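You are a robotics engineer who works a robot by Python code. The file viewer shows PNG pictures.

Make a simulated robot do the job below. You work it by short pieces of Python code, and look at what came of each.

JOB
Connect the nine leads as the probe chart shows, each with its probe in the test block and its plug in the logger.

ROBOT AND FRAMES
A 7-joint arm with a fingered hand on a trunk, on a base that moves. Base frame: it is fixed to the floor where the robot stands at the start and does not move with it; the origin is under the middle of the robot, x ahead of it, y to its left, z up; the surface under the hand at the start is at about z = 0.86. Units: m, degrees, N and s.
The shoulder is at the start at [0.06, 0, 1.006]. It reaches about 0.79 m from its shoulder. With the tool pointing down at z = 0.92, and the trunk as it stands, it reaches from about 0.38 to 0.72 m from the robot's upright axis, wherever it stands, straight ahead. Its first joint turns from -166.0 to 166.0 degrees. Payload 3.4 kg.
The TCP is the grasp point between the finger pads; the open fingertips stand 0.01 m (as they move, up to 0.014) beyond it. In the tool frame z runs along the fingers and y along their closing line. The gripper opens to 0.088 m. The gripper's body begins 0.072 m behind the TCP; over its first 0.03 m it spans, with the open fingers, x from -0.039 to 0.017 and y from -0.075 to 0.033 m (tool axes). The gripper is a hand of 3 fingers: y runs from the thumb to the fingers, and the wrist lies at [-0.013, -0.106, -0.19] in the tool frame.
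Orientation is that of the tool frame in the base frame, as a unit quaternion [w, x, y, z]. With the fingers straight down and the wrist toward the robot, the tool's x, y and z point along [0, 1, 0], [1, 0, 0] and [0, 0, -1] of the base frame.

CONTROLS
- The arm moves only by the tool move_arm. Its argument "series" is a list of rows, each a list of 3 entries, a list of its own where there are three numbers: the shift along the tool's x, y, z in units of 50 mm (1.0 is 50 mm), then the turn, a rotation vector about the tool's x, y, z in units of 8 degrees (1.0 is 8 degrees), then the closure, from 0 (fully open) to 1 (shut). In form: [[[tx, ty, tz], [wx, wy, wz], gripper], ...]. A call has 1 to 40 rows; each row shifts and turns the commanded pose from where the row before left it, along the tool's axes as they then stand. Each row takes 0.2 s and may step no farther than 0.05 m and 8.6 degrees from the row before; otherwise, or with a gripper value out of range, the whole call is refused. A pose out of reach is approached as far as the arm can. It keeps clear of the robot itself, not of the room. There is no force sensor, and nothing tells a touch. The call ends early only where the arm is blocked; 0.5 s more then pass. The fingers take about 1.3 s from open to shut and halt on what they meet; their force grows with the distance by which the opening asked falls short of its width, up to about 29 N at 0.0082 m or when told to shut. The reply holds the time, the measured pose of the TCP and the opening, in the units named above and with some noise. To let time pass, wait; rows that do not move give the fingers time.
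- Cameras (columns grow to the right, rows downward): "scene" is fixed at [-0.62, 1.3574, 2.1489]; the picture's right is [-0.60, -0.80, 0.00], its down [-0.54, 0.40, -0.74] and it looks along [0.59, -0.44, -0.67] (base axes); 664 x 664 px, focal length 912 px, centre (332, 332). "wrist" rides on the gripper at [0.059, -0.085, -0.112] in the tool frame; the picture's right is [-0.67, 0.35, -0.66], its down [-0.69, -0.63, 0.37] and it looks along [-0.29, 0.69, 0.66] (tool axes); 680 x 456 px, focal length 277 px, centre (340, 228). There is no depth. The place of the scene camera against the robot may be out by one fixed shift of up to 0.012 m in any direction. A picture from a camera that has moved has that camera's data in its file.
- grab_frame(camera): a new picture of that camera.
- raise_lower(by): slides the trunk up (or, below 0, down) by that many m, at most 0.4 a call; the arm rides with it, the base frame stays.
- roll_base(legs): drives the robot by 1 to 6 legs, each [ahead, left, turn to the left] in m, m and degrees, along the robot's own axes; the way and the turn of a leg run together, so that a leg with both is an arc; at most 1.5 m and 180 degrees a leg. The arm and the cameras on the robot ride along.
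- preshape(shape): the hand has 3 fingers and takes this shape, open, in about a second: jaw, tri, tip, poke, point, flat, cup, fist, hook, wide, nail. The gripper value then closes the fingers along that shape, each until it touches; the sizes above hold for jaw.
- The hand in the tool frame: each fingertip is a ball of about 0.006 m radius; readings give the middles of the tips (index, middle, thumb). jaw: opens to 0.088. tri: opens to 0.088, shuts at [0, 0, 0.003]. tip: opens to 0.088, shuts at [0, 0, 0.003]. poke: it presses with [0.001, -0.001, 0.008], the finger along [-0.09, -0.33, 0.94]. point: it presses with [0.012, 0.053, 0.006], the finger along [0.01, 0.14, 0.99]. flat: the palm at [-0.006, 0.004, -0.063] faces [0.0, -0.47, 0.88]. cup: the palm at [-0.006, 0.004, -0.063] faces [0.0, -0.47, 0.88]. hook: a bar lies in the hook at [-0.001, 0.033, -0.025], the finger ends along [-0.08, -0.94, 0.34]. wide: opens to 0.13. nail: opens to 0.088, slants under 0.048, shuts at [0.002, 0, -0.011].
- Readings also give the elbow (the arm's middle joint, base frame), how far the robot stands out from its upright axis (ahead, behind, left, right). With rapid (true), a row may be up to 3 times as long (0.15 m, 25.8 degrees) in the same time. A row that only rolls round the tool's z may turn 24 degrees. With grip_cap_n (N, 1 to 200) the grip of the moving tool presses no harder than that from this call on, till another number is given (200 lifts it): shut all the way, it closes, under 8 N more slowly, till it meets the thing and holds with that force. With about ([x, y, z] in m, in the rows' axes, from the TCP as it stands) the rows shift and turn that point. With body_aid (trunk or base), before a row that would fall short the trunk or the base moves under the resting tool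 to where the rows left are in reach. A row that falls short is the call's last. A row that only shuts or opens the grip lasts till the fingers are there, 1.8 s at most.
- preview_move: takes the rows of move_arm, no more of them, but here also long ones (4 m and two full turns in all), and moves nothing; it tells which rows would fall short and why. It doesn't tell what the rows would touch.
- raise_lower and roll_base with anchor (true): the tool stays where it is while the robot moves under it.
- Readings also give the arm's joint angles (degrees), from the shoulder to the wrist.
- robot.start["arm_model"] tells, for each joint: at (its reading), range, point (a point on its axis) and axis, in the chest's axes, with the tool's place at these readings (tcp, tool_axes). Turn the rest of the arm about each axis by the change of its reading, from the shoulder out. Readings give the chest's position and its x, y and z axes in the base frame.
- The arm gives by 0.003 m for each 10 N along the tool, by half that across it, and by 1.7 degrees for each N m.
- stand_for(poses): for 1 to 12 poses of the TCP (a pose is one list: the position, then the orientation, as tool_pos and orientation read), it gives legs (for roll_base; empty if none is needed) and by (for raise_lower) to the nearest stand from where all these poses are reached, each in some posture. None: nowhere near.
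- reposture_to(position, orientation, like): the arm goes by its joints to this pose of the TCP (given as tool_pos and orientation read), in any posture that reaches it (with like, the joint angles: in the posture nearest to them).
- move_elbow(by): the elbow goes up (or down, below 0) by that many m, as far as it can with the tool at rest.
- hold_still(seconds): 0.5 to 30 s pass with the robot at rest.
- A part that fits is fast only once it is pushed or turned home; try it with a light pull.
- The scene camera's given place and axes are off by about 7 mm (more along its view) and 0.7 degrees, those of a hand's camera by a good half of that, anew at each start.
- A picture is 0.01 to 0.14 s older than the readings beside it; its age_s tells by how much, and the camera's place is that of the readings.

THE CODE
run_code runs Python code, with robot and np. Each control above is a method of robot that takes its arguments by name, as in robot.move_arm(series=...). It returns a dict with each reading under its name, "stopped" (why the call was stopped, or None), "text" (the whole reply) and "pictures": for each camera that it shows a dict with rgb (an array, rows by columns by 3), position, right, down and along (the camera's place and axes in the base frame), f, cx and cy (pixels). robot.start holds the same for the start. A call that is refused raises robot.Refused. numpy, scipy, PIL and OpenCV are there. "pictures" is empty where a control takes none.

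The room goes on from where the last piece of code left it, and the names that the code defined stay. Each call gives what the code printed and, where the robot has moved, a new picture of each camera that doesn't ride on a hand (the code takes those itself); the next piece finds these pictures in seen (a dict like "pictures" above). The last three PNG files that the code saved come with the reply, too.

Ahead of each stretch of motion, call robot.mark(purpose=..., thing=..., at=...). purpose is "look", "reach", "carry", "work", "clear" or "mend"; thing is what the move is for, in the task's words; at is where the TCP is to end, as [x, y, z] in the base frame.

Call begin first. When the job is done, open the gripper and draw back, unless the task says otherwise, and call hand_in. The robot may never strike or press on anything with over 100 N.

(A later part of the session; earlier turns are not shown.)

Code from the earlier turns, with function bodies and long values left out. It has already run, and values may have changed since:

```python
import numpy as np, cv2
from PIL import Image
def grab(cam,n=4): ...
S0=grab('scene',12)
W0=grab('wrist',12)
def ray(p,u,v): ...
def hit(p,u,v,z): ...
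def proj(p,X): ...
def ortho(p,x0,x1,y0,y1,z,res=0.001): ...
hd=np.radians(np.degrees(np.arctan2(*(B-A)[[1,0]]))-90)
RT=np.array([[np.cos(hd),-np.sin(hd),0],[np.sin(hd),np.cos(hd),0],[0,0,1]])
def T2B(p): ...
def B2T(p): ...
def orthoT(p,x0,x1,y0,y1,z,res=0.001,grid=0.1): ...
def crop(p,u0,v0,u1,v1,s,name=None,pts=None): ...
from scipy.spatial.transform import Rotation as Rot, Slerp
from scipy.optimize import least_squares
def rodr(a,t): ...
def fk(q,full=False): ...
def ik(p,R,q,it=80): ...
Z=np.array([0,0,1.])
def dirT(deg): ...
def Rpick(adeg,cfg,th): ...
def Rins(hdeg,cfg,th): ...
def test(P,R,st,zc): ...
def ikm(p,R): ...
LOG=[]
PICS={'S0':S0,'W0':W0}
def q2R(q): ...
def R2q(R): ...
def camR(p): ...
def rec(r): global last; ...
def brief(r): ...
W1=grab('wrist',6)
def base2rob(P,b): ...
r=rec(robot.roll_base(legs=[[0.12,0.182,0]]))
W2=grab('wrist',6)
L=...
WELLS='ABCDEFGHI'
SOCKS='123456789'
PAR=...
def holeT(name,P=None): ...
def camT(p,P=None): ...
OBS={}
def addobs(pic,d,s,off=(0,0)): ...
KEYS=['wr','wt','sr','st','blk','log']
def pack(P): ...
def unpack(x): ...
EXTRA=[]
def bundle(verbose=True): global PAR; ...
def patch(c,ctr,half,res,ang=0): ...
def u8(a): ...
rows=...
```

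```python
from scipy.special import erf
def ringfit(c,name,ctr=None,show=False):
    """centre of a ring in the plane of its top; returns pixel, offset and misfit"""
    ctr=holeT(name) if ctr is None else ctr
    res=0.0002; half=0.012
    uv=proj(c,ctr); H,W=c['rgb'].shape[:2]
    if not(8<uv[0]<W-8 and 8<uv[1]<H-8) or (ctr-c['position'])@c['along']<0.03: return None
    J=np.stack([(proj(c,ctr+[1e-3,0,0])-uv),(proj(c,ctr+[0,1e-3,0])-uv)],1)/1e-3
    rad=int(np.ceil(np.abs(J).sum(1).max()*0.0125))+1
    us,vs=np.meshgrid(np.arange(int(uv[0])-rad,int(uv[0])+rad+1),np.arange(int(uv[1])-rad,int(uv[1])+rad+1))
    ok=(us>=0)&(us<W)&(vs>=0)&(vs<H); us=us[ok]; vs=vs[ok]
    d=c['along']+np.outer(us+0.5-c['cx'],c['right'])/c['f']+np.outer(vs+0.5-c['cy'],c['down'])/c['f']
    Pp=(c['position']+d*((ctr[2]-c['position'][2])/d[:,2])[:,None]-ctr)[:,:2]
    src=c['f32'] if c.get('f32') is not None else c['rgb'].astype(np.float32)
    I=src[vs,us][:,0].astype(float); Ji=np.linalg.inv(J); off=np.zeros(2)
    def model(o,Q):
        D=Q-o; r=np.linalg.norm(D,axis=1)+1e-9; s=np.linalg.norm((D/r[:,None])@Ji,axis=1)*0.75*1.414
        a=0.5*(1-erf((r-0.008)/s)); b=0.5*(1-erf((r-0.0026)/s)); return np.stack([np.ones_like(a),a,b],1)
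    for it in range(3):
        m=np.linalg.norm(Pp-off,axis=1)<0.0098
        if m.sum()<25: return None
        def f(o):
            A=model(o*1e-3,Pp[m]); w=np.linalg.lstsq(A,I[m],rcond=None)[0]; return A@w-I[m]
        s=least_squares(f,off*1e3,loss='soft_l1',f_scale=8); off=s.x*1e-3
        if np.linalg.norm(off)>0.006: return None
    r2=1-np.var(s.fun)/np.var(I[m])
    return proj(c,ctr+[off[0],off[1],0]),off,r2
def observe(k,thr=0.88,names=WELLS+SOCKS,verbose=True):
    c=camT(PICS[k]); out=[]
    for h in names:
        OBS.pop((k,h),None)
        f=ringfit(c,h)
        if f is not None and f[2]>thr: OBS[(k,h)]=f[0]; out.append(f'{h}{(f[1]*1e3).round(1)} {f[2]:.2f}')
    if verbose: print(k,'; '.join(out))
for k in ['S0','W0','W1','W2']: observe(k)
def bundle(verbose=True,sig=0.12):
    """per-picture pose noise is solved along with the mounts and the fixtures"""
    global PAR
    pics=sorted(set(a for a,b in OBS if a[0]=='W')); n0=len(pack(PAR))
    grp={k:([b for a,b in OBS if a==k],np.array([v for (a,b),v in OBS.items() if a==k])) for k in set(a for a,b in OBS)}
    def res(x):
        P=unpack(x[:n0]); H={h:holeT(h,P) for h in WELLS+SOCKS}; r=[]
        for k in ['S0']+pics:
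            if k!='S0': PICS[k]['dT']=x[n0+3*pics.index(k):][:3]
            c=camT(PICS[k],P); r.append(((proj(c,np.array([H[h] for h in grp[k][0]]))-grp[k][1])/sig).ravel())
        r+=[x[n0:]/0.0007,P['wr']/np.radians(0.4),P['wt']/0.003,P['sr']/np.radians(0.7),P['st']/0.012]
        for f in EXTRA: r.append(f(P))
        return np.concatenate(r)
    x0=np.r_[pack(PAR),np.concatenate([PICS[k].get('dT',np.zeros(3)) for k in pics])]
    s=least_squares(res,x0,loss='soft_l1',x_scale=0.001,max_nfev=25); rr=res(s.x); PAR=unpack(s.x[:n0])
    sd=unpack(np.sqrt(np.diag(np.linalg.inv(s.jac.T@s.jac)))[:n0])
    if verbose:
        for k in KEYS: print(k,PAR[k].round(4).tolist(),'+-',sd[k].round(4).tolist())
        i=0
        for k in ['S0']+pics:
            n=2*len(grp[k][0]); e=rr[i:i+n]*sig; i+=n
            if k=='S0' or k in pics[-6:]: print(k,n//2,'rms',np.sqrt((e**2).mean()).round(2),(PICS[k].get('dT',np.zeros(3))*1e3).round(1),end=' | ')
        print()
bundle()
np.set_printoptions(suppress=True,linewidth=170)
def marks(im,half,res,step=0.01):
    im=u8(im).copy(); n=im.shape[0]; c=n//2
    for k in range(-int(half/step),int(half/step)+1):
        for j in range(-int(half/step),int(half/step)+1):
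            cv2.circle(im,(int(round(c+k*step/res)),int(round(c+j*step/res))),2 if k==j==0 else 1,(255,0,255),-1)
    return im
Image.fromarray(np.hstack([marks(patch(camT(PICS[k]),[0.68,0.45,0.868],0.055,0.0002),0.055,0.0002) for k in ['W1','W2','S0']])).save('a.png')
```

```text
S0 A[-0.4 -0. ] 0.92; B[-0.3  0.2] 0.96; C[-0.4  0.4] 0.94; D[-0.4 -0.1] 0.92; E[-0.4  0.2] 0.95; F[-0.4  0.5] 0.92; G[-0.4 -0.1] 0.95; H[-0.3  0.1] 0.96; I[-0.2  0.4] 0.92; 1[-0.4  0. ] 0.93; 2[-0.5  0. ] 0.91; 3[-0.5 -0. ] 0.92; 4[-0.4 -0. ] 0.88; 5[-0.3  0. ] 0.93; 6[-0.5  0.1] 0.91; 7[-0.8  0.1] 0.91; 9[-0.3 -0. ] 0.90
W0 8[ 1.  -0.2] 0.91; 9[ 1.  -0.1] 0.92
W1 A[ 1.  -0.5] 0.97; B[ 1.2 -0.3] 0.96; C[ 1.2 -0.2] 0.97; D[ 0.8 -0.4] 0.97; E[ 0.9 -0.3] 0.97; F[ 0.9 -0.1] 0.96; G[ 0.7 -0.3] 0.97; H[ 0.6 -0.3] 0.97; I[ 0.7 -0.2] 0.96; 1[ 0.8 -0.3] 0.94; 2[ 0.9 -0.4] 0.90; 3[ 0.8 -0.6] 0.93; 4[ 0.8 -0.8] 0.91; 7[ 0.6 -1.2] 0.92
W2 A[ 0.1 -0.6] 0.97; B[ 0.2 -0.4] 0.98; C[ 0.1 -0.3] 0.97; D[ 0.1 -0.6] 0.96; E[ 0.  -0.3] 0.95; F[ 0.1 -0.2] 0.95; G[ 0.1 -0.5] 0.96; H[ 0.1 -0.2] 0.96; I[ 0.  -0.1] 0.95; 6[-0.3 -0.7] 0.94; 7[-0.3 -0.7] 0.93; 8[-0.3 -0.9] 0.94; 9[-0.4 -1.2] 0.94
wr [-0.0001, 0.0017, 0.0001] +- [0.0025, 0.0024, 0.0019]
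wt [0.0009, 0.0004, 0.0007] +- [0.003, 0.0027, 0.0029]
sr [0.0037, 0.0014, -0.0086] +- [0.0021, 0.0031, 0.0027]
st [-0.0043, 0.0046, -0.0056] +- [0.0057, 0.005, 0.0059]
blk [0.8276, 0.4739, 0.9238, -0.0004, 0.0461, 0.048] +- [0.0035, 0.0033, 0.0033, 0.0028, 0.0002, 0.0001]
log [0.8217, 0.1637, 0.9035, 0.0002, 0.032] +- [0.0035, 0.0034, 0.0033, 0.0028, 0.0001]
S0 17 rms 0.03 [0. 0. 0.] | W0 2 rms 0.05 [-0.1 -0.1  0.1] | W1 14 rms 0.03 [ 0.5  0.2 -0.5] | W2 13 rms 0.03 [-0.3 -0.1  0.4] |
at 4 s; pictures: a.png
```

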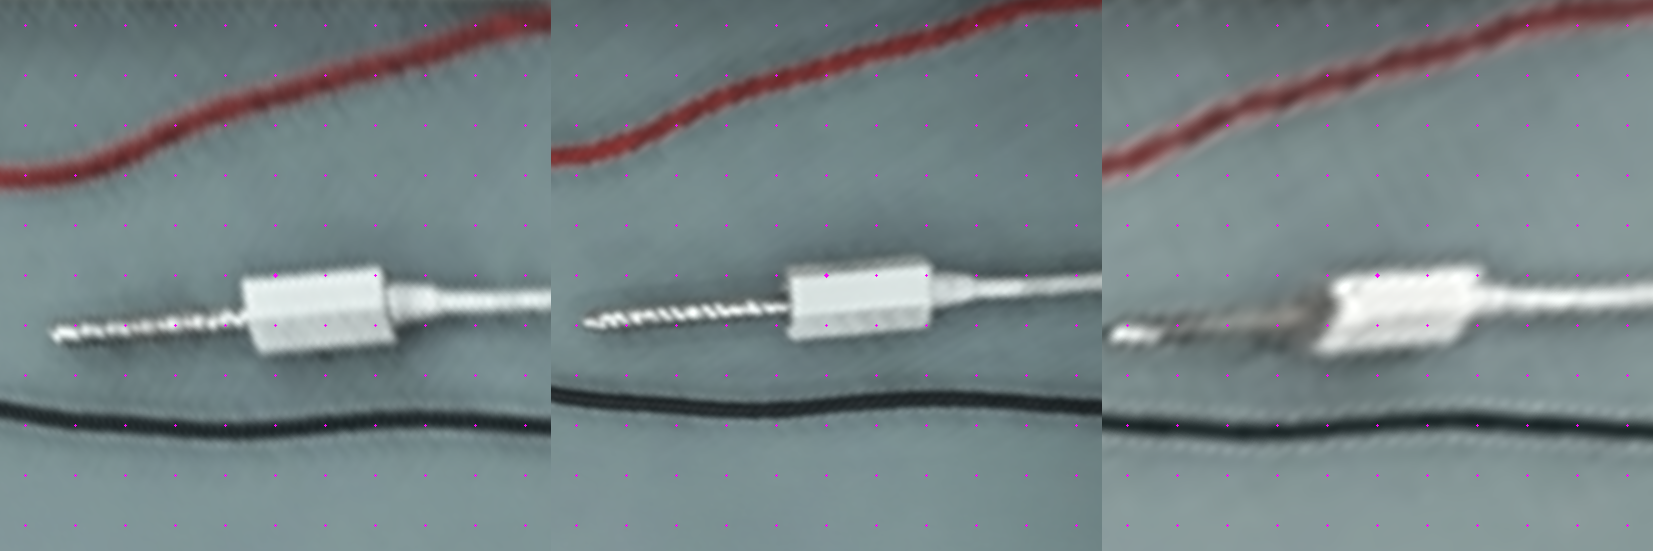

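```python
MT=np.array([0.059,-0.085,-0.112])
def mountR(): return Rot.from_matrix(np.array([L['R'].T@L['cR'] for L in LOG])).mean().as_matrix()
MR=mountR()
def camTool(p,P=None):
    P=P or PAR; R=MR@Rot.from_rotvec(P['wr']).as_matrix()
    return dict(position=MT+MR@P['wt'],right=R[:,0],down=R[:,1],along=R[:,2],f=p['f'],cx=p['cx'],cy=p['cy'],rgb=p['rgb'],f32=p.get('f32'))
def ballpts(c,ctr,r,n=40):
    d=np.array(ctr)-c['position']; D=np.linalg.norm(d); d/=D; e1=np.cross(d,[0,0,1.]); e1/=np.linalg.norm(e1); e2=np.cross(d,e1)
    t=np.linspace(0,2*np.pi,n); return proj(c,ctr-d*r*r/D+r*np.sqrt(1-r*r/D/D)*(np.outer(np.cos(t),e1)+np.outer(np.sin(t),e2)))
def zoom(c,ctr,half,s,lines=(),gain=1.0):
    u0,v0=ctr[0]-half,ctr[1]-half; n=int(2*half*s)
    U,V=np.meshgrid(u0+(np.arange(n)+0.5)/s,v0+(np.arange(n)+0.5)/s)
    src=c['f32'] if c.get('f32') is not None else c['rgb'].astype(np.float32)
    im=u8(gain*cv2.remap(src,(U-0.5).astype(np.float32),(V-0.5).astype(np.float32),cv2.INTER_CUBIC)).copy()
    for L in lines:
        col=(255,0,255)
        if isinstance(L,tuple): L,col=L
        q=((np.atleast_2d(L)-[u0,v0])*s-0.5)
        if len(q)==1: cv2.drawMarker(im,tuple(int(round(a)) for a in q[0]),col,cv2.MARKER_CROSS,11,1)
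        else: cv2.polylines(im,[np.round(q*16).astype(np.int32)],False,col,1,cv2.LINE_AA,4)
    return im
c=camTool(W0); tips=np.array(last['fingertips'])
Image.fromarray(np.hstack([zoom(c,proj(c,tips[0])+[10,5],35,11,[ballpts(c,t,0.006) for t in tips],1.3),zoom(c,proj(c,tips[2])+[5,-8],35,11,[ballpts(c,t,0.006) for t in tips],1.3)])).save('a.png')
```

```text
at 4 s; pictures: a.png
```

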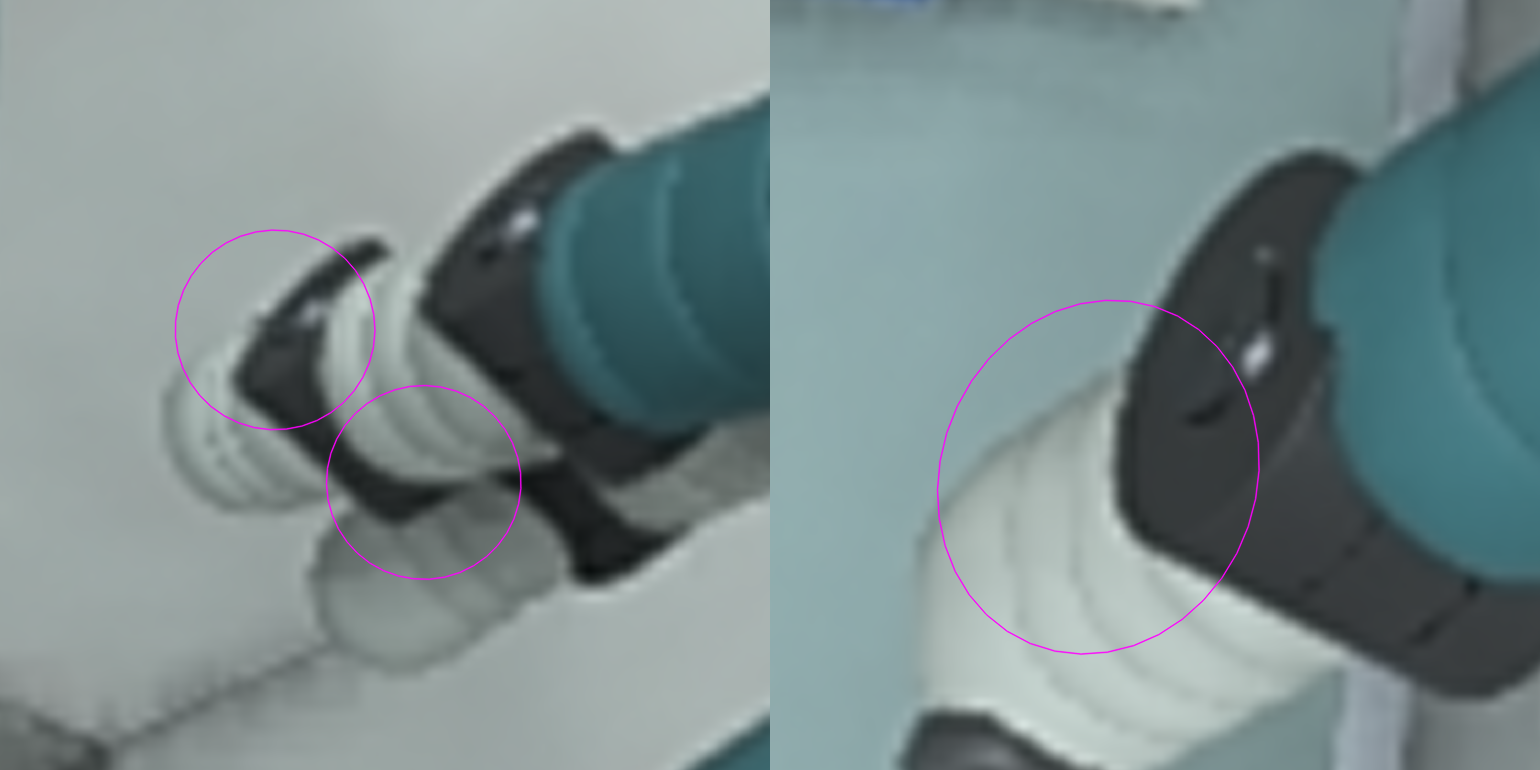

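```python
o1=proj(c,tips[0])+[10,5]-35
# outline points of the two finger balls (zoomed pixels)
idx=np.array([(163,420),(168,385),(185,362),(172,460),(195,492),(230,509),(265,512)])/11+o1
mid=np.array([(311,580),(318,545),(318,615),(340,648),(375,668),(410,671)])/11+o1
TIPOBS=[(tips[0],idx),(tips[1],mid)]
def tipres(P,rb=0.0056):
    c=camTool(W0,P); r=[]
    for t,pts in TIPOBS:
        d=t-c['position']; D=np.linalg.norm(d)
        for u,v in pts: r.append((np.arccos(ray(c,u,v)@d/D)*D-rb)/0.0006)
    return np.array(r)
EXTRA[:]=[tipres]
bundle()
c=camTool(W0)
Image.fromarray(np.hstack([zoom(c,proj(c,tips[0])+[10,5],35,11,[ballpts(c,t,0.0056) for t in tips],1.3),zoom(c,proj(c,tips[2])+[5,-4],35,11,[ballpts(c,t,0.0056) for t in tips],1.3)])).save('a.png')
```

```text
wr [0.0013, 0.0011, -0.0013] +- [0.0023, 0.0023, 0.0015]
wt [0.0023, -0.0051, 0.0008] +- [0.0005, 0.0005, 0.0027]
sr [0.004, -0.0002, -0.01] +- [0.0021, 0.0029, 0.0024]
st [-0.0067, 0.0037, -0.0116] +- [0.0057, 0.0042, 0.0054]
blk [0.8323, 0.4773, 0.9258, 0.0017, 0.0462, 0.0481] +- [0.0026, 0.0012, 0.0024, 0.0022, 0.0002, 0.0001]
log [0.8271, 0.1662, 0.9054, 0.0023, 0.0321] +- [0.0024, 0.0016, 0.0024, 0.0022, 0.0001]
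S0 17 rms 0.03 [0. 0. 0.] | W0 2 rms 0.05 [-0.1  0.1  0.1] | W1 14 rms 0.03 [ 0.5 -0.3 -0.5] | W2 13 rms 0.03 [-0.3  0.2  0.3] |
at 4 s; pictures: a.png
```

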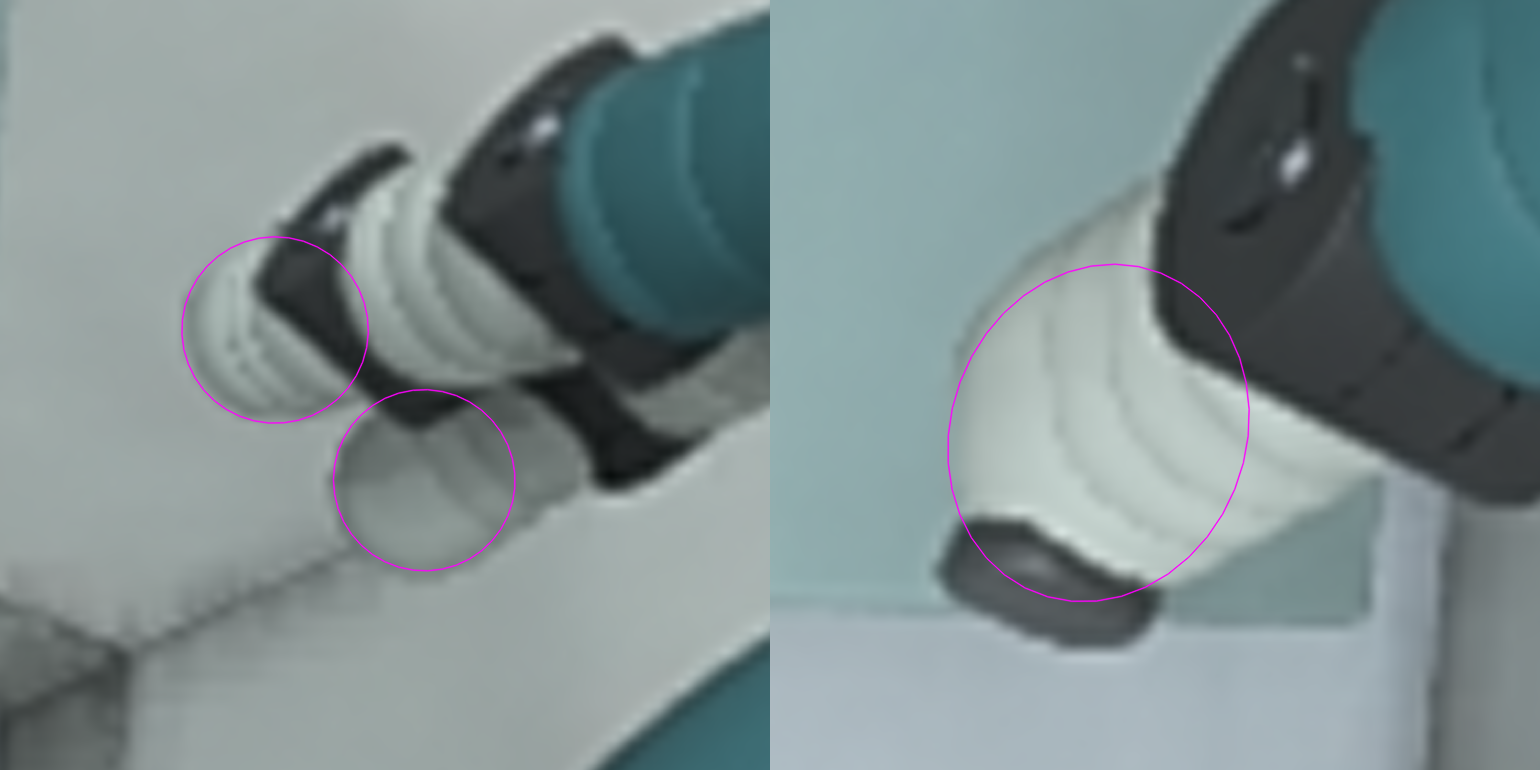

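```python
from scipy.interpolate import PchipInterpolator, CubicSpline
def measured(L=None):
    L=L or LOG[-1]; MRn=mountR()
    R=Rot.from_matrix(np.array([L['R'],L['cR']@MRn.T])).mean().as_matrix()
    p=0.5*(L['p']+L['cp']-R@MT)
    return B2T(p),RT.T@R
ST={}
def resync(): ST['p'],ST['R']=measured()
resync(); ST['g']=0.0
def ang(Ra,Rb): return np.degrees(Rot.from_matrix(Ra.T@Rb).magnitude())
def plan(keys,v=0.03,w=7.0,start=None,ease=True):
    """keys: (p,R,g) in the table frame; one smooth path, v m and w degrees a row at most"""
    s0=start or (ST['p'],ST['R'],ST['g']); K=[s0]
    for p,R,g in keys: K.append((np.array(p,float),K[-1][1] if R is None else R,K[-1][2] if g is None else g))
    c=[0]
    for a,b in zip(K,K[1:]): c.append(c[-1]+max(np.linalg.norm(b[0]-a[0])/v,ang(a[1],b[1])/w,0.3))
    c=np.array(c); Ps=np.array([k[0] for k in K]); Q=Rot.from_matrix(np.array([k[1] for k in K])).as_quat()
    for i in range(1,len(Q)):
        if Q[i]@Q[i-1]<0: Q[i]=-Q[i]
    fp=PchipInterpolator(c,Ps); fq=PchipInterpolator(c,Q)
    s=np.linspace(0,c[-1],600); P=fp(s); Rr=Rot.from_quat(fq(s))
    d=np.maximum(np.linalg.norm(np.diff(P,axis=0),axis=1)/v,np.degrees((Rr[:-1].inv()*Rr[1:]).magnitude())/w)+1e-9
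    a=np.r_[0,np.cumsum(d)]; tot=a[-1]
    n=int(np.ceil(tot+(1.2 if ease and tot>1.5 else 0))); n=max(n,1)
    wgt=np.ones(n)
    if ease and n>=3: wgt[0]=0.45; wgt[-1]=0.35
    ss=np.interp(np.cumsum(wgt)/wgt.sum()*tot,a,s); ss[-1]=c[-1]
    return [(fp(x),Rot.from_quat(fq(x)).as_matrix(),float(np.interp(x,c,[k[2] for k in K]))) for x in ss]
def torows(poses,start=None):
    p,R=(start or (ST['p'],ST['R']))[:2]; rows=[]
    for p2,R2,g in poses:
        rows.append([(R.T@(p2-p)/0.05).tolist(),(Rot.from_matrix(R.T@R2).as_rotvec(degrees=True)/8).tolist(),float(np.clip(g,0,1))]); p,R=p2,R2
    return rows
def preview(poses):
    r=robot.preview_move(series=torows(poses)); print('preview',len(poses),'rows:',r['text']); return r
def go(poses,fuse=0.3,**kw):
    for i in range(0,len(poses),40):
        part=poses[i:i+40]
        r=rec(robot.move_arm(series=torows(part),**kw))
        ST['p'],ST['R'],ST['g']=np.array(part[-1][0]),part[-1][1],part[-1][2]
        pm,Rm=measured(); e=pm-ST['p']; er=Rot.from_matrix(Rm@ST['R'].T).as_rotvec(degrees=True)
        LOG[-1]['cmd']=(ST['p'].copy(),ST['R'].copy())
        print('rows',len(part),'err mm',(e*1e3).round(1),'deg',er.round(2),end=' '); brief(r)
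        if r['stopped'] or np.linalg.norm(e)>0.006:
            print(r['text']); resync(); return False
        ST['p']=ST['p']+fuse*e; ST['R']=Rot.from_rotvec(fuse*er,degrees=True).as_matrix()@ST['R']
    return True
def mark(purpose,thing,p): robot.mark(purpose=purpose,thing=thing,at=[round(float(a),4) for a in T2B(p)])
def G(gap): return 1-gap/0.088
def snap(n=5):
    k='W%d'%(1+max(int(a[1:]) for a in PICS if a[0]=='W')); PICS[k]=grab('wrist',n); PICS[k]['L']=LOG[-1]; PICS[k]['est']=(ST['p'].copy(),ST['R'].copy()); return k
def big(k,name='w.png'): Image.fromarray(PICS[k]['rgb']).resize((1360,912),Image.BICUBIC).save(name)
Image.fromarray(np.hstack([marks(patch(camT(PICS[k]),[0.68,0.45,0.862],0.055,0.0002),0.055,0.0002) for k in ['W1','W2','S0']])).save('a.png')
def Rgrasp(adeg,cfg,th,roll):
    R=Rpick(adeg,cfg,th); a=dirT(adeg)
    s=np.sign(np.cross(a,R[:,1])@Z)   # turning this way lifts the fingers and lowers the thumb
    return Rot.from_rotvec(a*s*roll,degrees=True).as_matrix()@R
Rg=Rgrasp(94,'D',28,6); print(Rg.round(3))
pg=np.array([0.681,0.447,0.866])
path=plan([(pg-0.05*Rg[:,2],Rg,G(0.024))]); pv=preview(path); print(pv.keys())
```

```text
[[-0.111  0.992  0.059]
 [ 0.877  0.069  0.475]
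 [ 0.467  0.105 -0.878]]
preview 9 rows: every row is in reach
fingertips at the last pose, as now bent (base frame): [[0.486, 0.69, 0.917], [0.493, 0.68, 0.909], [0.402, 0.639, 0.905]]
dict_keys(['stopped', 'text', 'every row is in reach', 'fingertips at the last pose, as now bent (base frame)', 'pictures'])
at 4 s; pictures: scene, a.png
```

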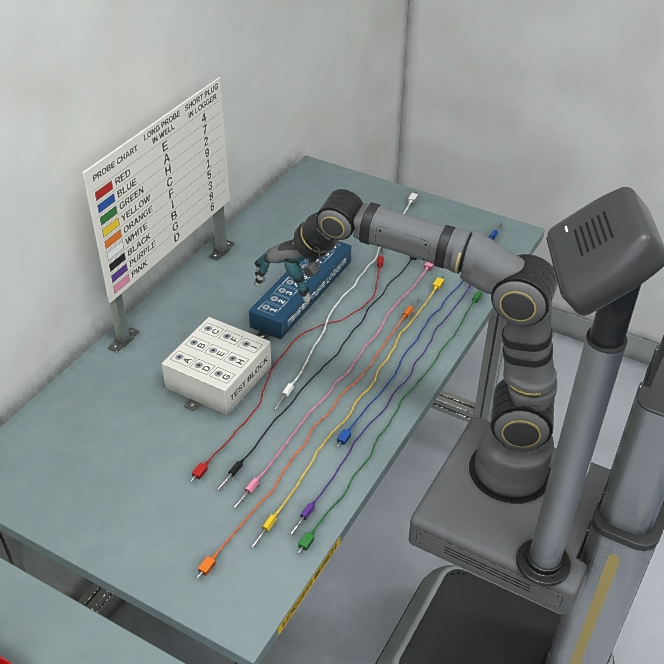

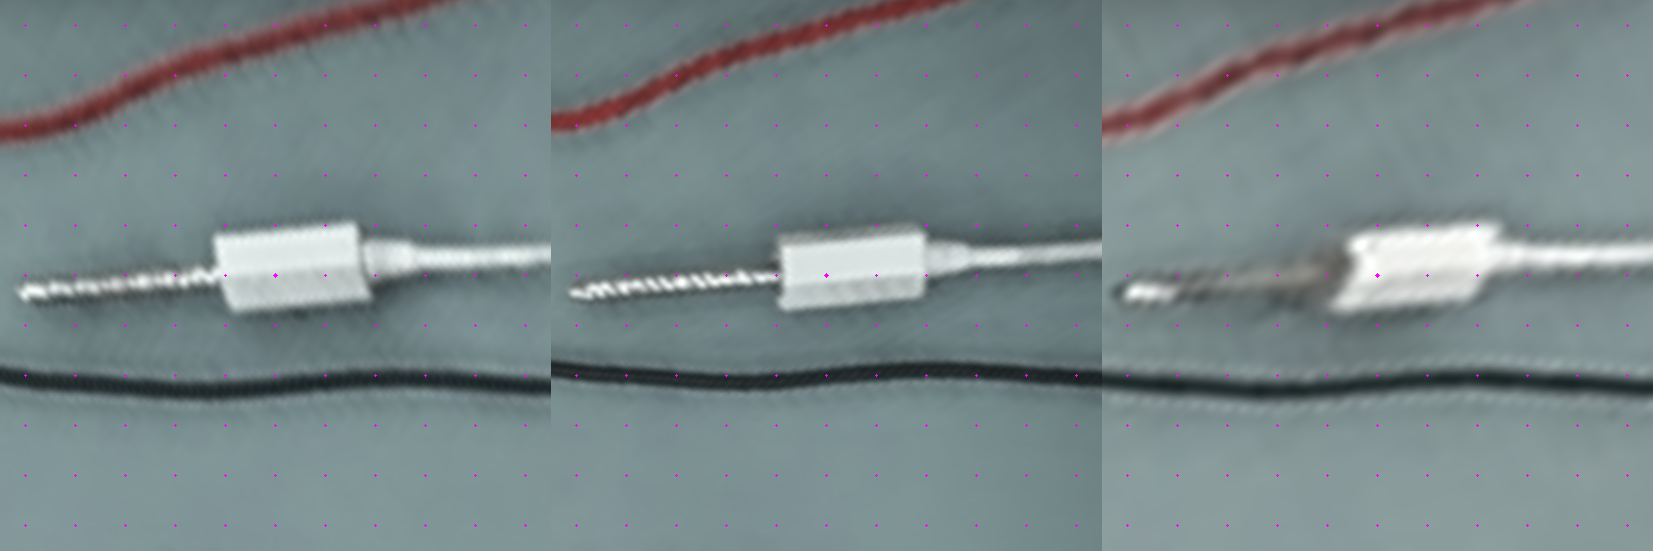

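```python
Rg=Rgrasp(94.5,'D',28,6); pg=np.array([0.681,0.445,0.866])
pre=pg-0.04*Rg[:,2]
path=plan([(pre,Rg,G(0.024))])
def early(path,g,n=4):
    g0=ST['g']; return [(p,R,g0+(g-g0)*min(1,(i+1)/n)) for i,(p,R,_) in enumerate(path)]
mark('reach','white lead probe',pg)
go(early(path,G(0.024))); print(last['fingertips'],last['elbow'])
k=snap(); big(k); observe(k); bundle()
```

```text
rows 9 err mm [-1.4 -0.9  0.5] deg [-0.18  0.05  0.12] t 6.1 stopped None tcpT [0.6771 0.425  0.9023] gap 0.023 q [-0.6, 16.5, -16.4, 119.0, 84.4, 39.0, -78.0] baseT [0.166 0.401] 0.3 chest z 1.0049
[[0.0054, 0.0176, 0.0031], [-0.0088, 0.0179, 0.0031], [0.0002, -0.018, 0.003]] [0.1391, 0.4977, 1.2467]
W3 A[3.3 2.5] 0.93; B[3.3 1.8] 0.93; C[3.1 1.3] 0.94; D[2.6 2.2] 0.93; E[2.4 1.8] 0.93; F[2.4 1.2] 0.91; G[1.9 2.3] 0.92; H[1.8 1.8] 0.93; I[1.7 1.3] 0.93
wr [-0.0001, 0.0001, -0.0016] +- [0.0012, 0.0016, 0.0012]
wt [0.0025, -0.0054, -0.0013] +- [0.0004, 0.0004, 0.0017]
sr [0.0044, 0.0008, -0.0099] +- [0.002, 0.0025, 0.0022]
st [-0.0074, 0.0041, -0.0103] +- [0.0048, 0.004, 0.005]
blk [0.8301, 0.4779, 0.9277, 0.0012, 0.0461, 0.0481] +- [0.0017, 0.0007, 0.0015, 0.0018, 0.0001, 0.0001]
log [0.8248, 0.1672, 0.9073, 0.002, 0.0321] +- [0.0016, 0.001, 0.0016, 0.0018, 0.0001]
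S0 17 rms 0.03 [0. 0. 0.] | W0 2 rms 0.06 [-0.2  0.3  0.1] | W1 14 rms 0.03 [ 0.6 -0.1 -0.1] | W2 13 rms 0.03 [-0.3  0.1  0.4] | W3 9 rms 0.05 [ 0.  -0.3 -0.5] |
at 6 s; pictures: scene, w.png
```

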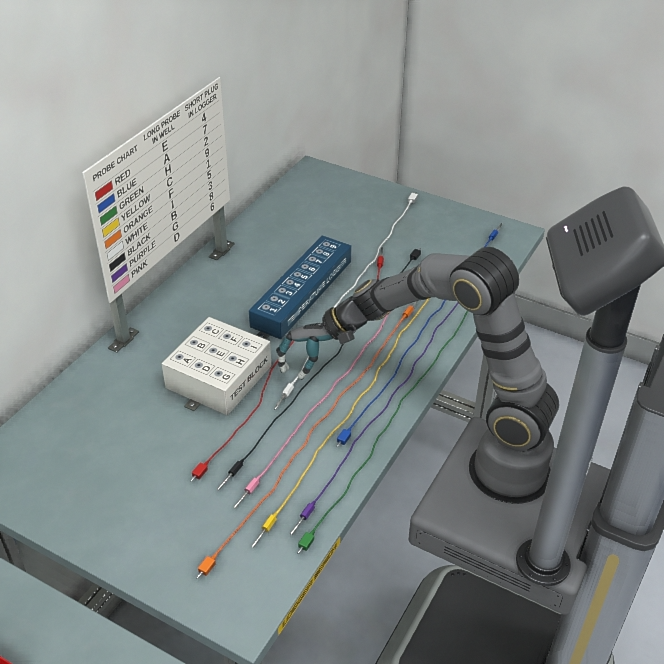

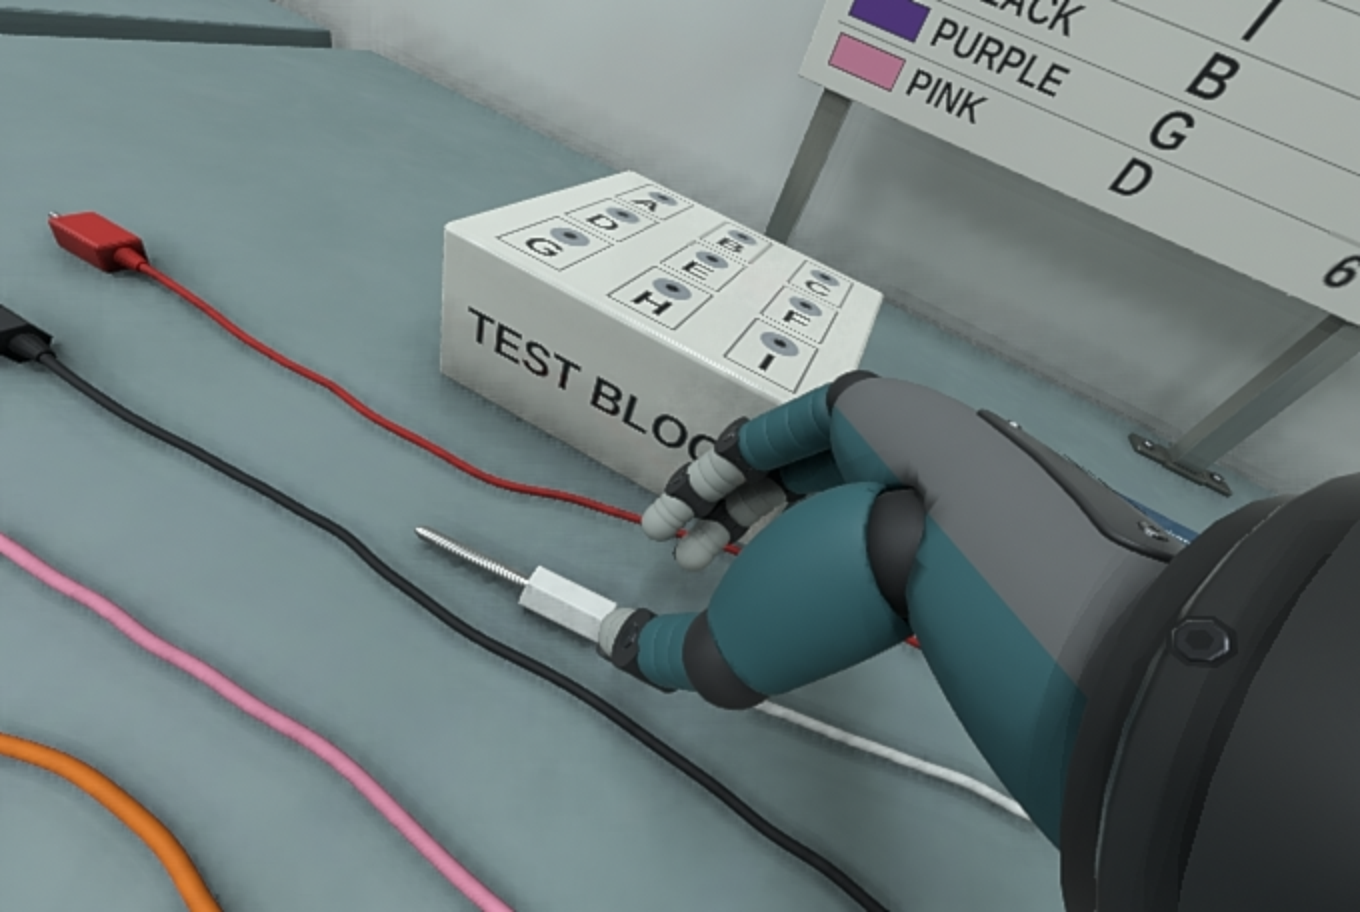

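```python
DIM=dict(probe=dict(L=0.028,R=0.0075,pin=0.042,r=0.002),plug=dict(L=0.028,W=0.018,H=0.012,pin=0.013,r=0.0018))
def section(kind,D=None):
    D=D or DIM[kind]
    if kind=='probe': t=np.radians(np.arange(6)*60.); return np.stack([D['R']*np.cos(t),D['R']*np.sin(t)],1)
    return np.array([[1,1],[-1,1],[-1,-1],[1,-1]])*[D['W']/2,D['H']/2]
# an end's frame: origin in the middle of the body, x toward the tip, z up as it lay
def Rflat(adeg): a=dirT(adeg); return np.stack([a,np.cross(Z,a),Z],1)
def edges(kind,p,R,cpos,D=None):
    D=D or DIM[kind]; S=section(kind,D); n=len(S); L=D['L']/2; cl=R.T@(cpos-p); E=[]
    nor=[np.array([0,(S[(i+1)%n]-S[i])[1],-(S[(i+1)%n]-S[i])[0]]) for i in range(n)]
    vis=[nor[i]@(cl-np.r_[0,S[i]])>0 for i in range(n)]
    for i in range(n):
        j=(i+1)%n
        if vis[i] or vis[i-1]: E.append((np.r_[-L,S[i]],np.r_[L,S[i]],'long' if vis[i]!=vis[i-1] else 'inner'))
        for s in (1,-1):
            ve=s*cl[0]>L
            if vis[i] or ve: E.append((np.r_[s*L,S[i]],np.r_[s*L,S[j]],('front' if s>0 else 'back') if vis[i]!=ve else 'inner'))
    side=np.cross([1,0,0],cl); side/=np.linalg.norm(side); tp=L+D['pin']
    for s in (1,-1):
        E.append((np.r_[L,0,0]+s*D['r']*side,np.r_[tp-0.003,0,0]+s*D['r']*side,'pin'))
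        E.append((np.r_[tp-0.003,0,0]+s*D['r']*side,np.r_[tp,0,0]+s*0.0005*side,'tip'))
    return [(p+R@a,p+R@b,t) for a,b,t in E]
def wire(c,kind,p,R,col=(255,0,255),D=None): return [(proj(c,np.array([a,b])),col) for a,b,t in edges(kind,p,R,c['position'],D)]
def showend(cs,kind,p,R,name='a.png',size=520,both=True,gain=1.2,extra=None):
    ims=[]
    for c in cs:
        D=DIM[kind]; ctr=p+R[:,0]*D['pin']/2; half=c['f']*(D['L']+D['pin']+0.024)/2/((ctr-c['position'])@c['along']); s=size/(2*half)+1e-6
        w=wire(c,kind,p,R)+(extra(c) if extra else [])
        col=[zoom(c,proj(c,ctr),half,s,w,gain)[:size,:size]]
        if both: col.append(zoom(c,proj(c,ctr),half,s,(),gain)[:size,:size])
        ims.append(np.vstack(col))
    Image.fromarray(np.hstack(ims)).save(name)
pw=np.array([0.679,0.446,0.864]); Rw=Rflat(94.5)
showend([camT(PICS[k]) for k in ['W3','W2','W1']],'probe',pw,Rw,size=560)
```

```text
at 6 s; pictures: a.png
```

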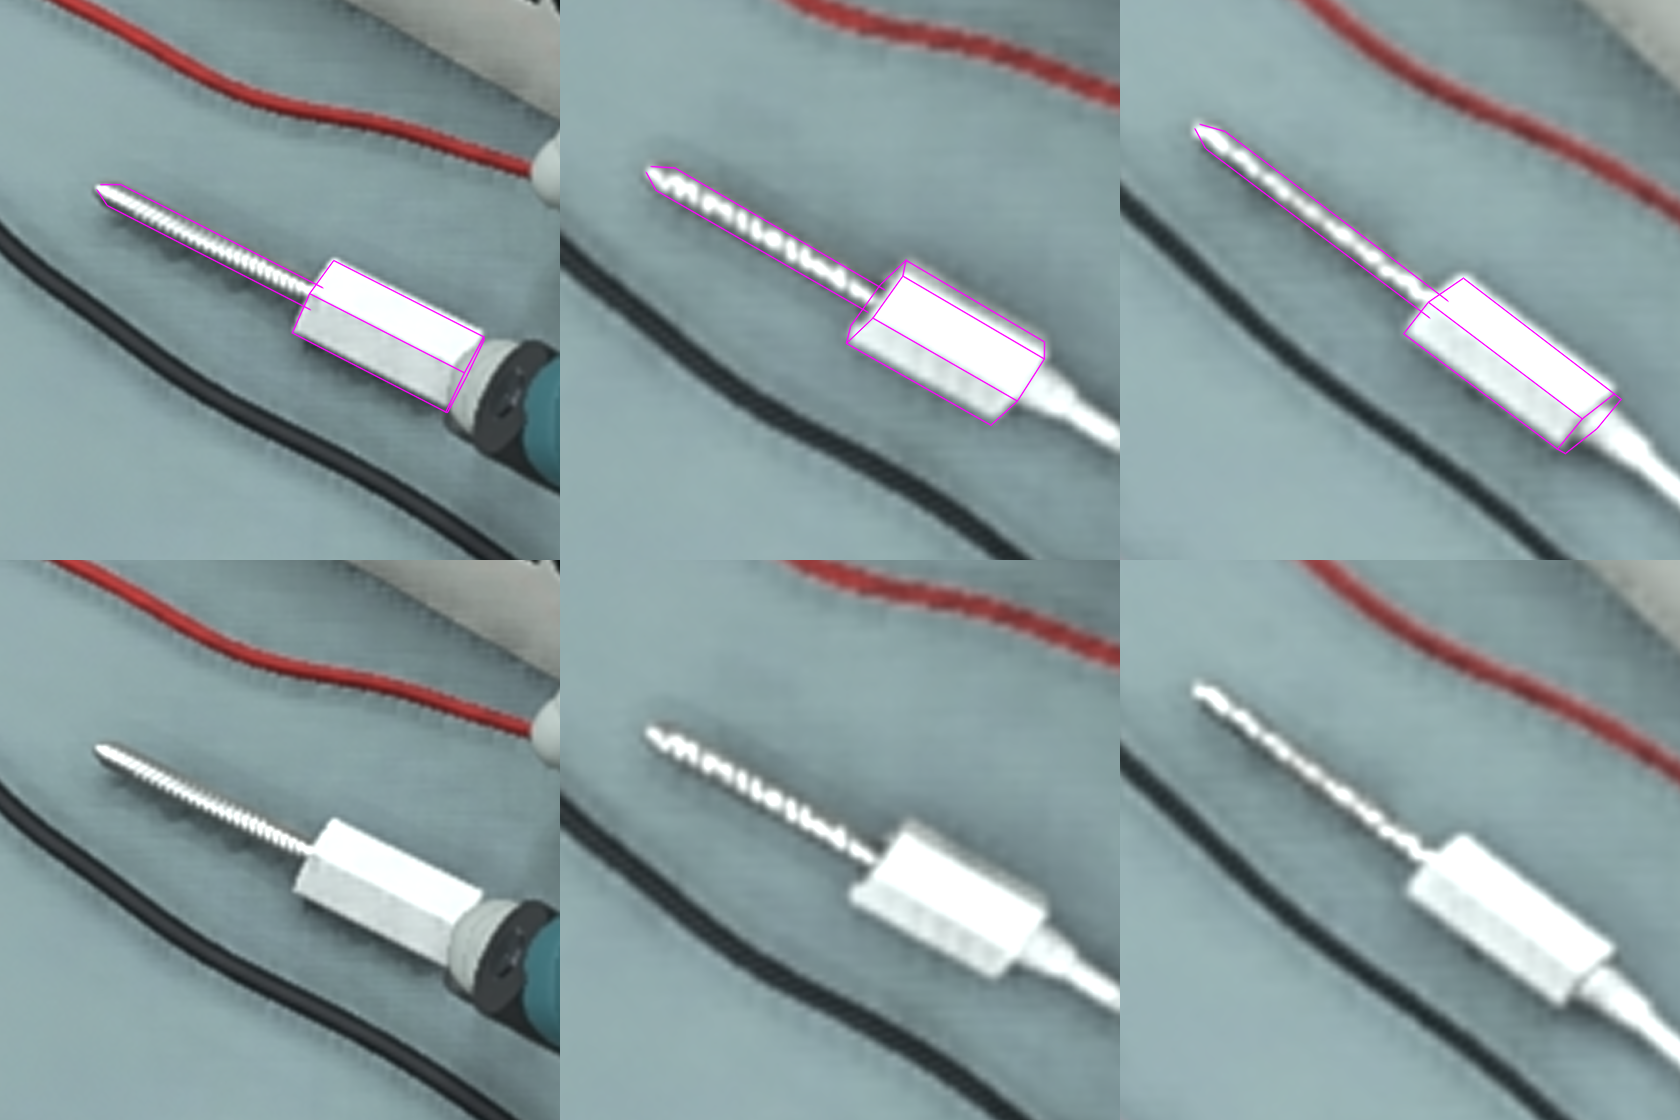

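```python
def samp(c,uv):
    src=c['f32'] if c.get('f32') is not None else c['rgb'].astype(np.float32)
    return cv2.remap(src,(uv[...,0]-0.5).astype(np.float32),(uv[...,1]-0.5).astype(np.float32),cv2.INTER_CUBIC)
def handmask(k):
    """pixels hidden by the thumb and the hand"""
    c=camTool(PICS[k]); tp=np.array(PICS[k].get('L',LOG[0])['tips']); m=np.zeros((456,680),np.uint8)
    th=tp[2]; knee=np.array([0,-0.021+0.5*th[1],-0.033])
    for a,b,ra,rb in [(th,knee,0.0072,0.0105),(knee,np.array([0,-0.028,-0.066]),0.0105,0.016)]:
        hull=cv2.convexHull(np.vstack([ballpts(c,a,ra),ballpts(c,b,rb)]).astype(np.int32)); cv2.fillConvexPoly(m,hull,1)
    m[:,440:]=1
    return m
def camP(k,frame='T'):
    c=camT(PICS[k]) if frame=='T' else camTool(PICS[k])
    c['mask']=handmask(k) if k[0]=='W' else None
    return c
def fitend(cs,kind,p,R,sig=(1,1,1e-5,1e-4,1e-4,30),dims=(),ranges=(3,2,1.2,1.0),use=('long','front','back','inner','pin'),p0=None,R0_=None,verbose=True):
    """edge fit; sig: prior widths for shift (m, the end's axes) and turn (deg) about the prior pose"""
    p0=p if p0 is None else p0; R0_=R if R0_ is None else R0_; D=dict(DIM[kind]); sig=np.array(sig,float)
    x=np.r_[R0_.T@(p-p0)*1e3,Rot.from_matrix(R0_.T@R).as_rotvec(degrees=True),[D[d]*1e3 for d in dims]]
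    def pose(x):
        Dd=dict(D); Dd.update({d:x[6+i]*1e-3 for i,d in enumerate(dims)})
        return p0+R0_@x[:3]*1e-3,R0_@Rot.from_rotvec(x[3:6],degrees=True).as_matrix(),Dd
    for rg in ranges:
        pp,RR,Dd=pose(x); M=[]
        for c in cs:
            loc=[];nn=[];tg=[];ww=[]
            for a,b,t in edges(kind,pp,RR,c['position'],Dd):
                if t not in use: continue
                A,B=proj(c,a),proj(c,b); ln=np.linalg.norm(B-A)
                if ln<3: continue
                s=np.linspace(1.2/ln,1-1.2/ln,max(1,int(ln/1.5))); X=a+np.outer(s,b-a); uv=proj(c,X); nrm=np.array([-(B-A)[1],(B-A)[0]])/ln
                r_=min(rg,1.0) if t=='pin' else rg
                o=np.arange(-r_-0.25,r_+0.26,0.25); tdir=(B-A)/ln
                I=sum(samp(c,uv[:,None,:]+o[None,:,None]*nrm+dt*tdir) for dt in (-0.7,0,0.7))/3
                g=np.linalg.norm(I[:,2:]-I[:,:-2],axis=2)*2; j=g.argmax(1); ii=np.arange(len(j)); ok=(j>0)&(j<g.shape[1]-1)&(g[ii,j]>7)
                jj=np.clip(j,1,g.shape[1]-2); den=g[ii,jj-1]-2*g[ii,jj]+g[ii,jj+1]; off=o[1:-1][jj]+0.25*0.5*(g[ii,jj-1]-g[ii,jj+1])/np.where(den<0,den,-1)
                H_,W_=c['rgb'].shape[:2]; ok&=(uv[:,0]>2)&(uv[:,0]<W_-2)&(uv[:,1]>2)&(uv[:,1]<H_-2)
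                if c.get('mask') is not None: ok&=c['mask'][np.clip(uv[:,1].astype(int),0,H_-1),np.clip(uv[:,0].astype(int),0,W_-1)]==0
                for i in np.where(ok)[0]:
                    loc.append(np.r_[RR.T@(X[i]-pp),t=='pin']); nn.append(nrm); tg.append(uv[i]@nrm+off[i]); ww.append(min(1,g[i,j[i]]/30)*(0.4 if t=='pin' else 1))
            if loc: M.append((c,np.array(loc),np.array(nn),np.array(tg),np.array(ww)))
        def res(y):
            p1,R1,D1=pose(y); r=[]
            sc=np.array([D1['L']/Dd['L']]+([D1['R']/Dd['R']]*2 if kind=='probe' else [D1['W']/Dd['W'],D1['H']/Dd['H']]))
            for c,loc,nn,tg,ww in M:
                Xl=np.where(loc[:,3:]>0,loc[:,:3],loc[:,:3]*sc); r.append(((proj(c,p1+Xl@R1.T)*nn).sum(1)-tg)*ww/0.25)
            return np.concatenate(r)
        def full(y):
            r=res(y); return np.r_[np.sign(r)*np.sqrt(np.log1p(r*r)),y[:3]*1e-3/sig[:3],y[3:6]/sig[3:]]
        s=least_squares(full,x,max_nfev=30); x=s.x
    pp,RR,Dd=pose(x); r=res(x)
    if verbose: print('fit n',len(r),'med',round(np.median(np.abs(r))*0.25,2),'shift',x[:3].round(2),'turn',x[3:6].round(2),{d:round(Dd[d]*1e3,2) for d in dims})
    return pp,RR
p1,R1=fitend([camP(k) for k in ['W3','W2','W1']],'probe',pw,Rw,sig=(1,1,1,3,3,30),dims=('L','R'))
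print(p1,np.degrees(np.arctan2(R1[1,0],R1[0,0])))
p1,R1=fitend([camP(k) for k in ['W3']],'probe',np.r_[p1[:2],PAR['blk'][2]-0.07+0.0065],Rflat(94.5))
print(p1,np.degrees(np.arctan2(R1[1,0],R1[0,0])))
m=handmask('W3'); im=PICS['W3']['rgb'].copy(); im[m>0]=im[m>0]//2+np.array([80,0,80],np.uint8); Image.fromarray(im).resize((1360,912)).save('a.png')
# block height from its front corner
c=camT(PICS['W3']); top=hit(c,445/2,226/2,PAR['blk'][2]); print('corner',top,[ (h,proj(c,top-[0,0,h]).round(1)*2) for h in (0.065,0.07,0.075)])
```

```text
fit n 306 med 0.1 shift [ 0.27 -0.9  -0.19] turn [-2.41  1.8  -0.36] {'L': np.float64(28.1), 'R': np.float64(7.53)}
[0.67987287 0.44634182 0.86381044] 94.10649184986684
fit n 98 med 0.08 shift [0.04 0.42 0.  ] turn [-0.  0.  1.] {}
[0.67945035 0.4463442  0.8641629 ] 95.50253757762678
corner [0.74514219 0.55453585 0.92766288] [(0.065, array([440.6, 370.6])), (0.07, array([440.2, 379.8])), (0.075, array([440. , 388.6]))]
at 6 s; pictures: a.png
```

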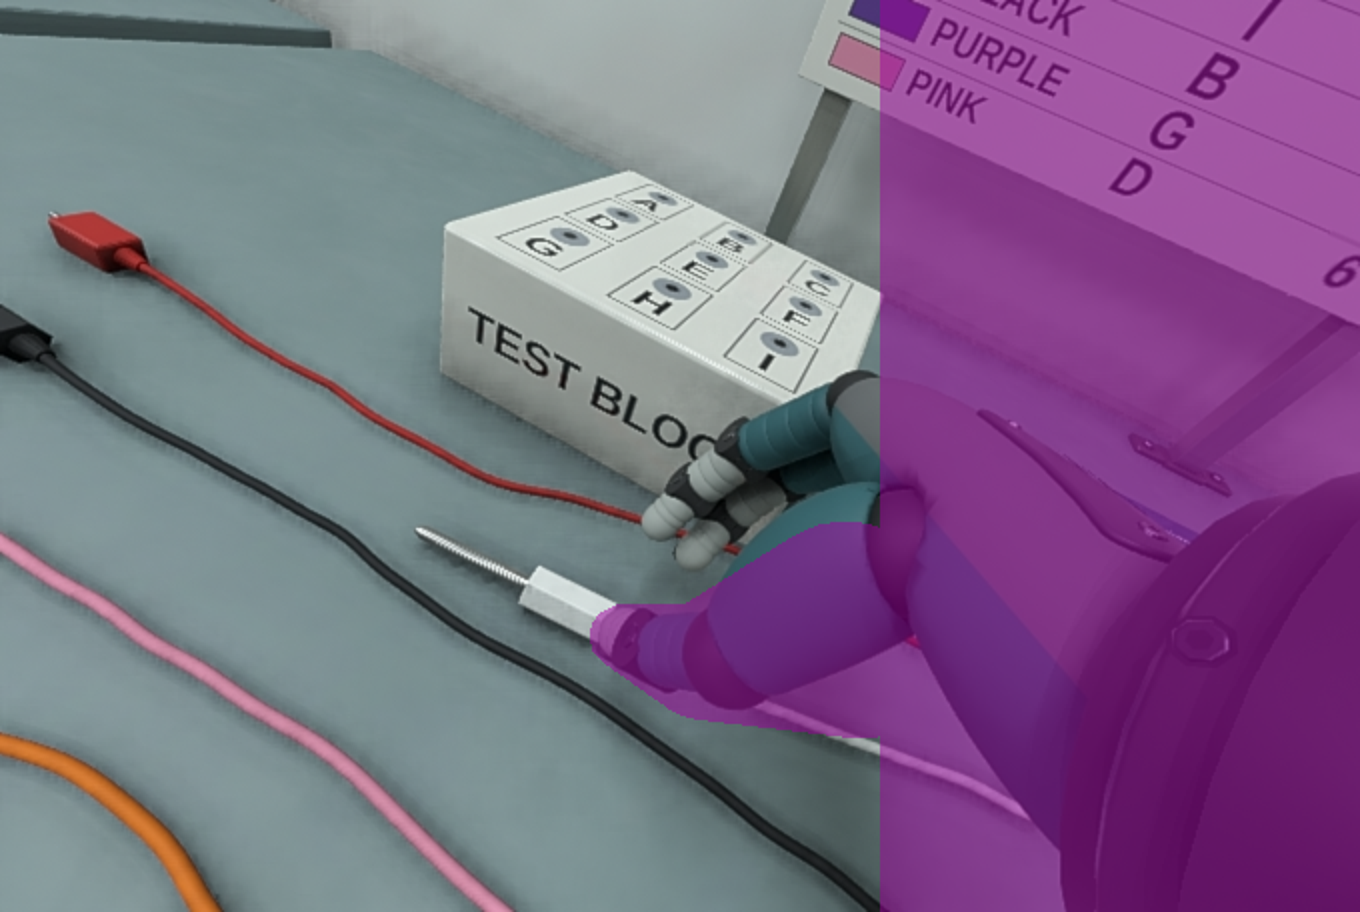

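```python
def yaw(R): return np.degrees(np.arctan2(R[1,0],R[0,0]))
for k in ['W3','W2','W1','S0']:
    for use in [('long','front','back','inner'),('long','front','back','inner','pin')]:
        p2,R2=fitend([camP(k)],'probe',np.array([0.6797,0.4463,0.864]),Rflat(94.5),use=use,verbose=False); print(k,len(use),p2.round(4),yaw(R2).round(2))
c=camT(PICS['W3'])
ln=[proj(c,np.array([[0.7445,0.555,z],[0.7445,0.50,z]])) for z in (0.9277,0.8577)]
a=zoom(c,(240,150),55,7,ln); b=zoom(c,(240,150),55,7)
Image.fromarray(np.hstack([a,b])).save('a.png')
# cable height by two views: black lead beside the probe
def darkline(k,z,us):
    c=camT(PICS[k]); out=[]
    for u in us:
        ns=np.arange(0.648,0.668,0.0001); I=samp(c,proj(c,np.stack([ns,np.full_like(ns,u),np.full_like(ns,z)],1))[None])[0].mean(1)
        w=np.clip((np.median(np.r_[I[:15],I[-15:]])+I.min())/2-I,0,None)>0; out.append(ns[w].mean())
    return np.array(out)
for z in (0.858,0.86,0.862):
    print(z,[ (darkline(k,z,np.arange(0.46,0.54,0.005)).mean()*1e3).round(2) for k in ['W3','W2','W1','S0']])
```

```text
W3 4 [0.6795 0.4464 0.864 ] 95.45
W3 5 [0.6795 0.4464 0.864 ] 95.51
W2 4 [0.6797 0.4465 0.864 ] 95.25
W2 5 [0.6797 0.4465 0.864 ] 94.46
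W1 4 [0.6795 0.4465 0.864 ] 95.06
W1 5 [0.6796 0.4465 0.864 ] 93.84
S0 4 [0.6797 0.4468 0.864 ] 94.18
S0 5 [0.6797 0.4467 0.864 ] 94.05
0.858 [np.float64(660.21), np.float64(660.1), np.float64(660.22), np.float64(660.62)]
0.86 [np.float64(659.32), np.float64(659.74), np.float64(659.29), np.float64(659.54)]
0.862 [np.float64(658.44), np.float64(659.38), np.float64(658.38), np.float64(658.43)]
at 6 s; pictures: a.png
```

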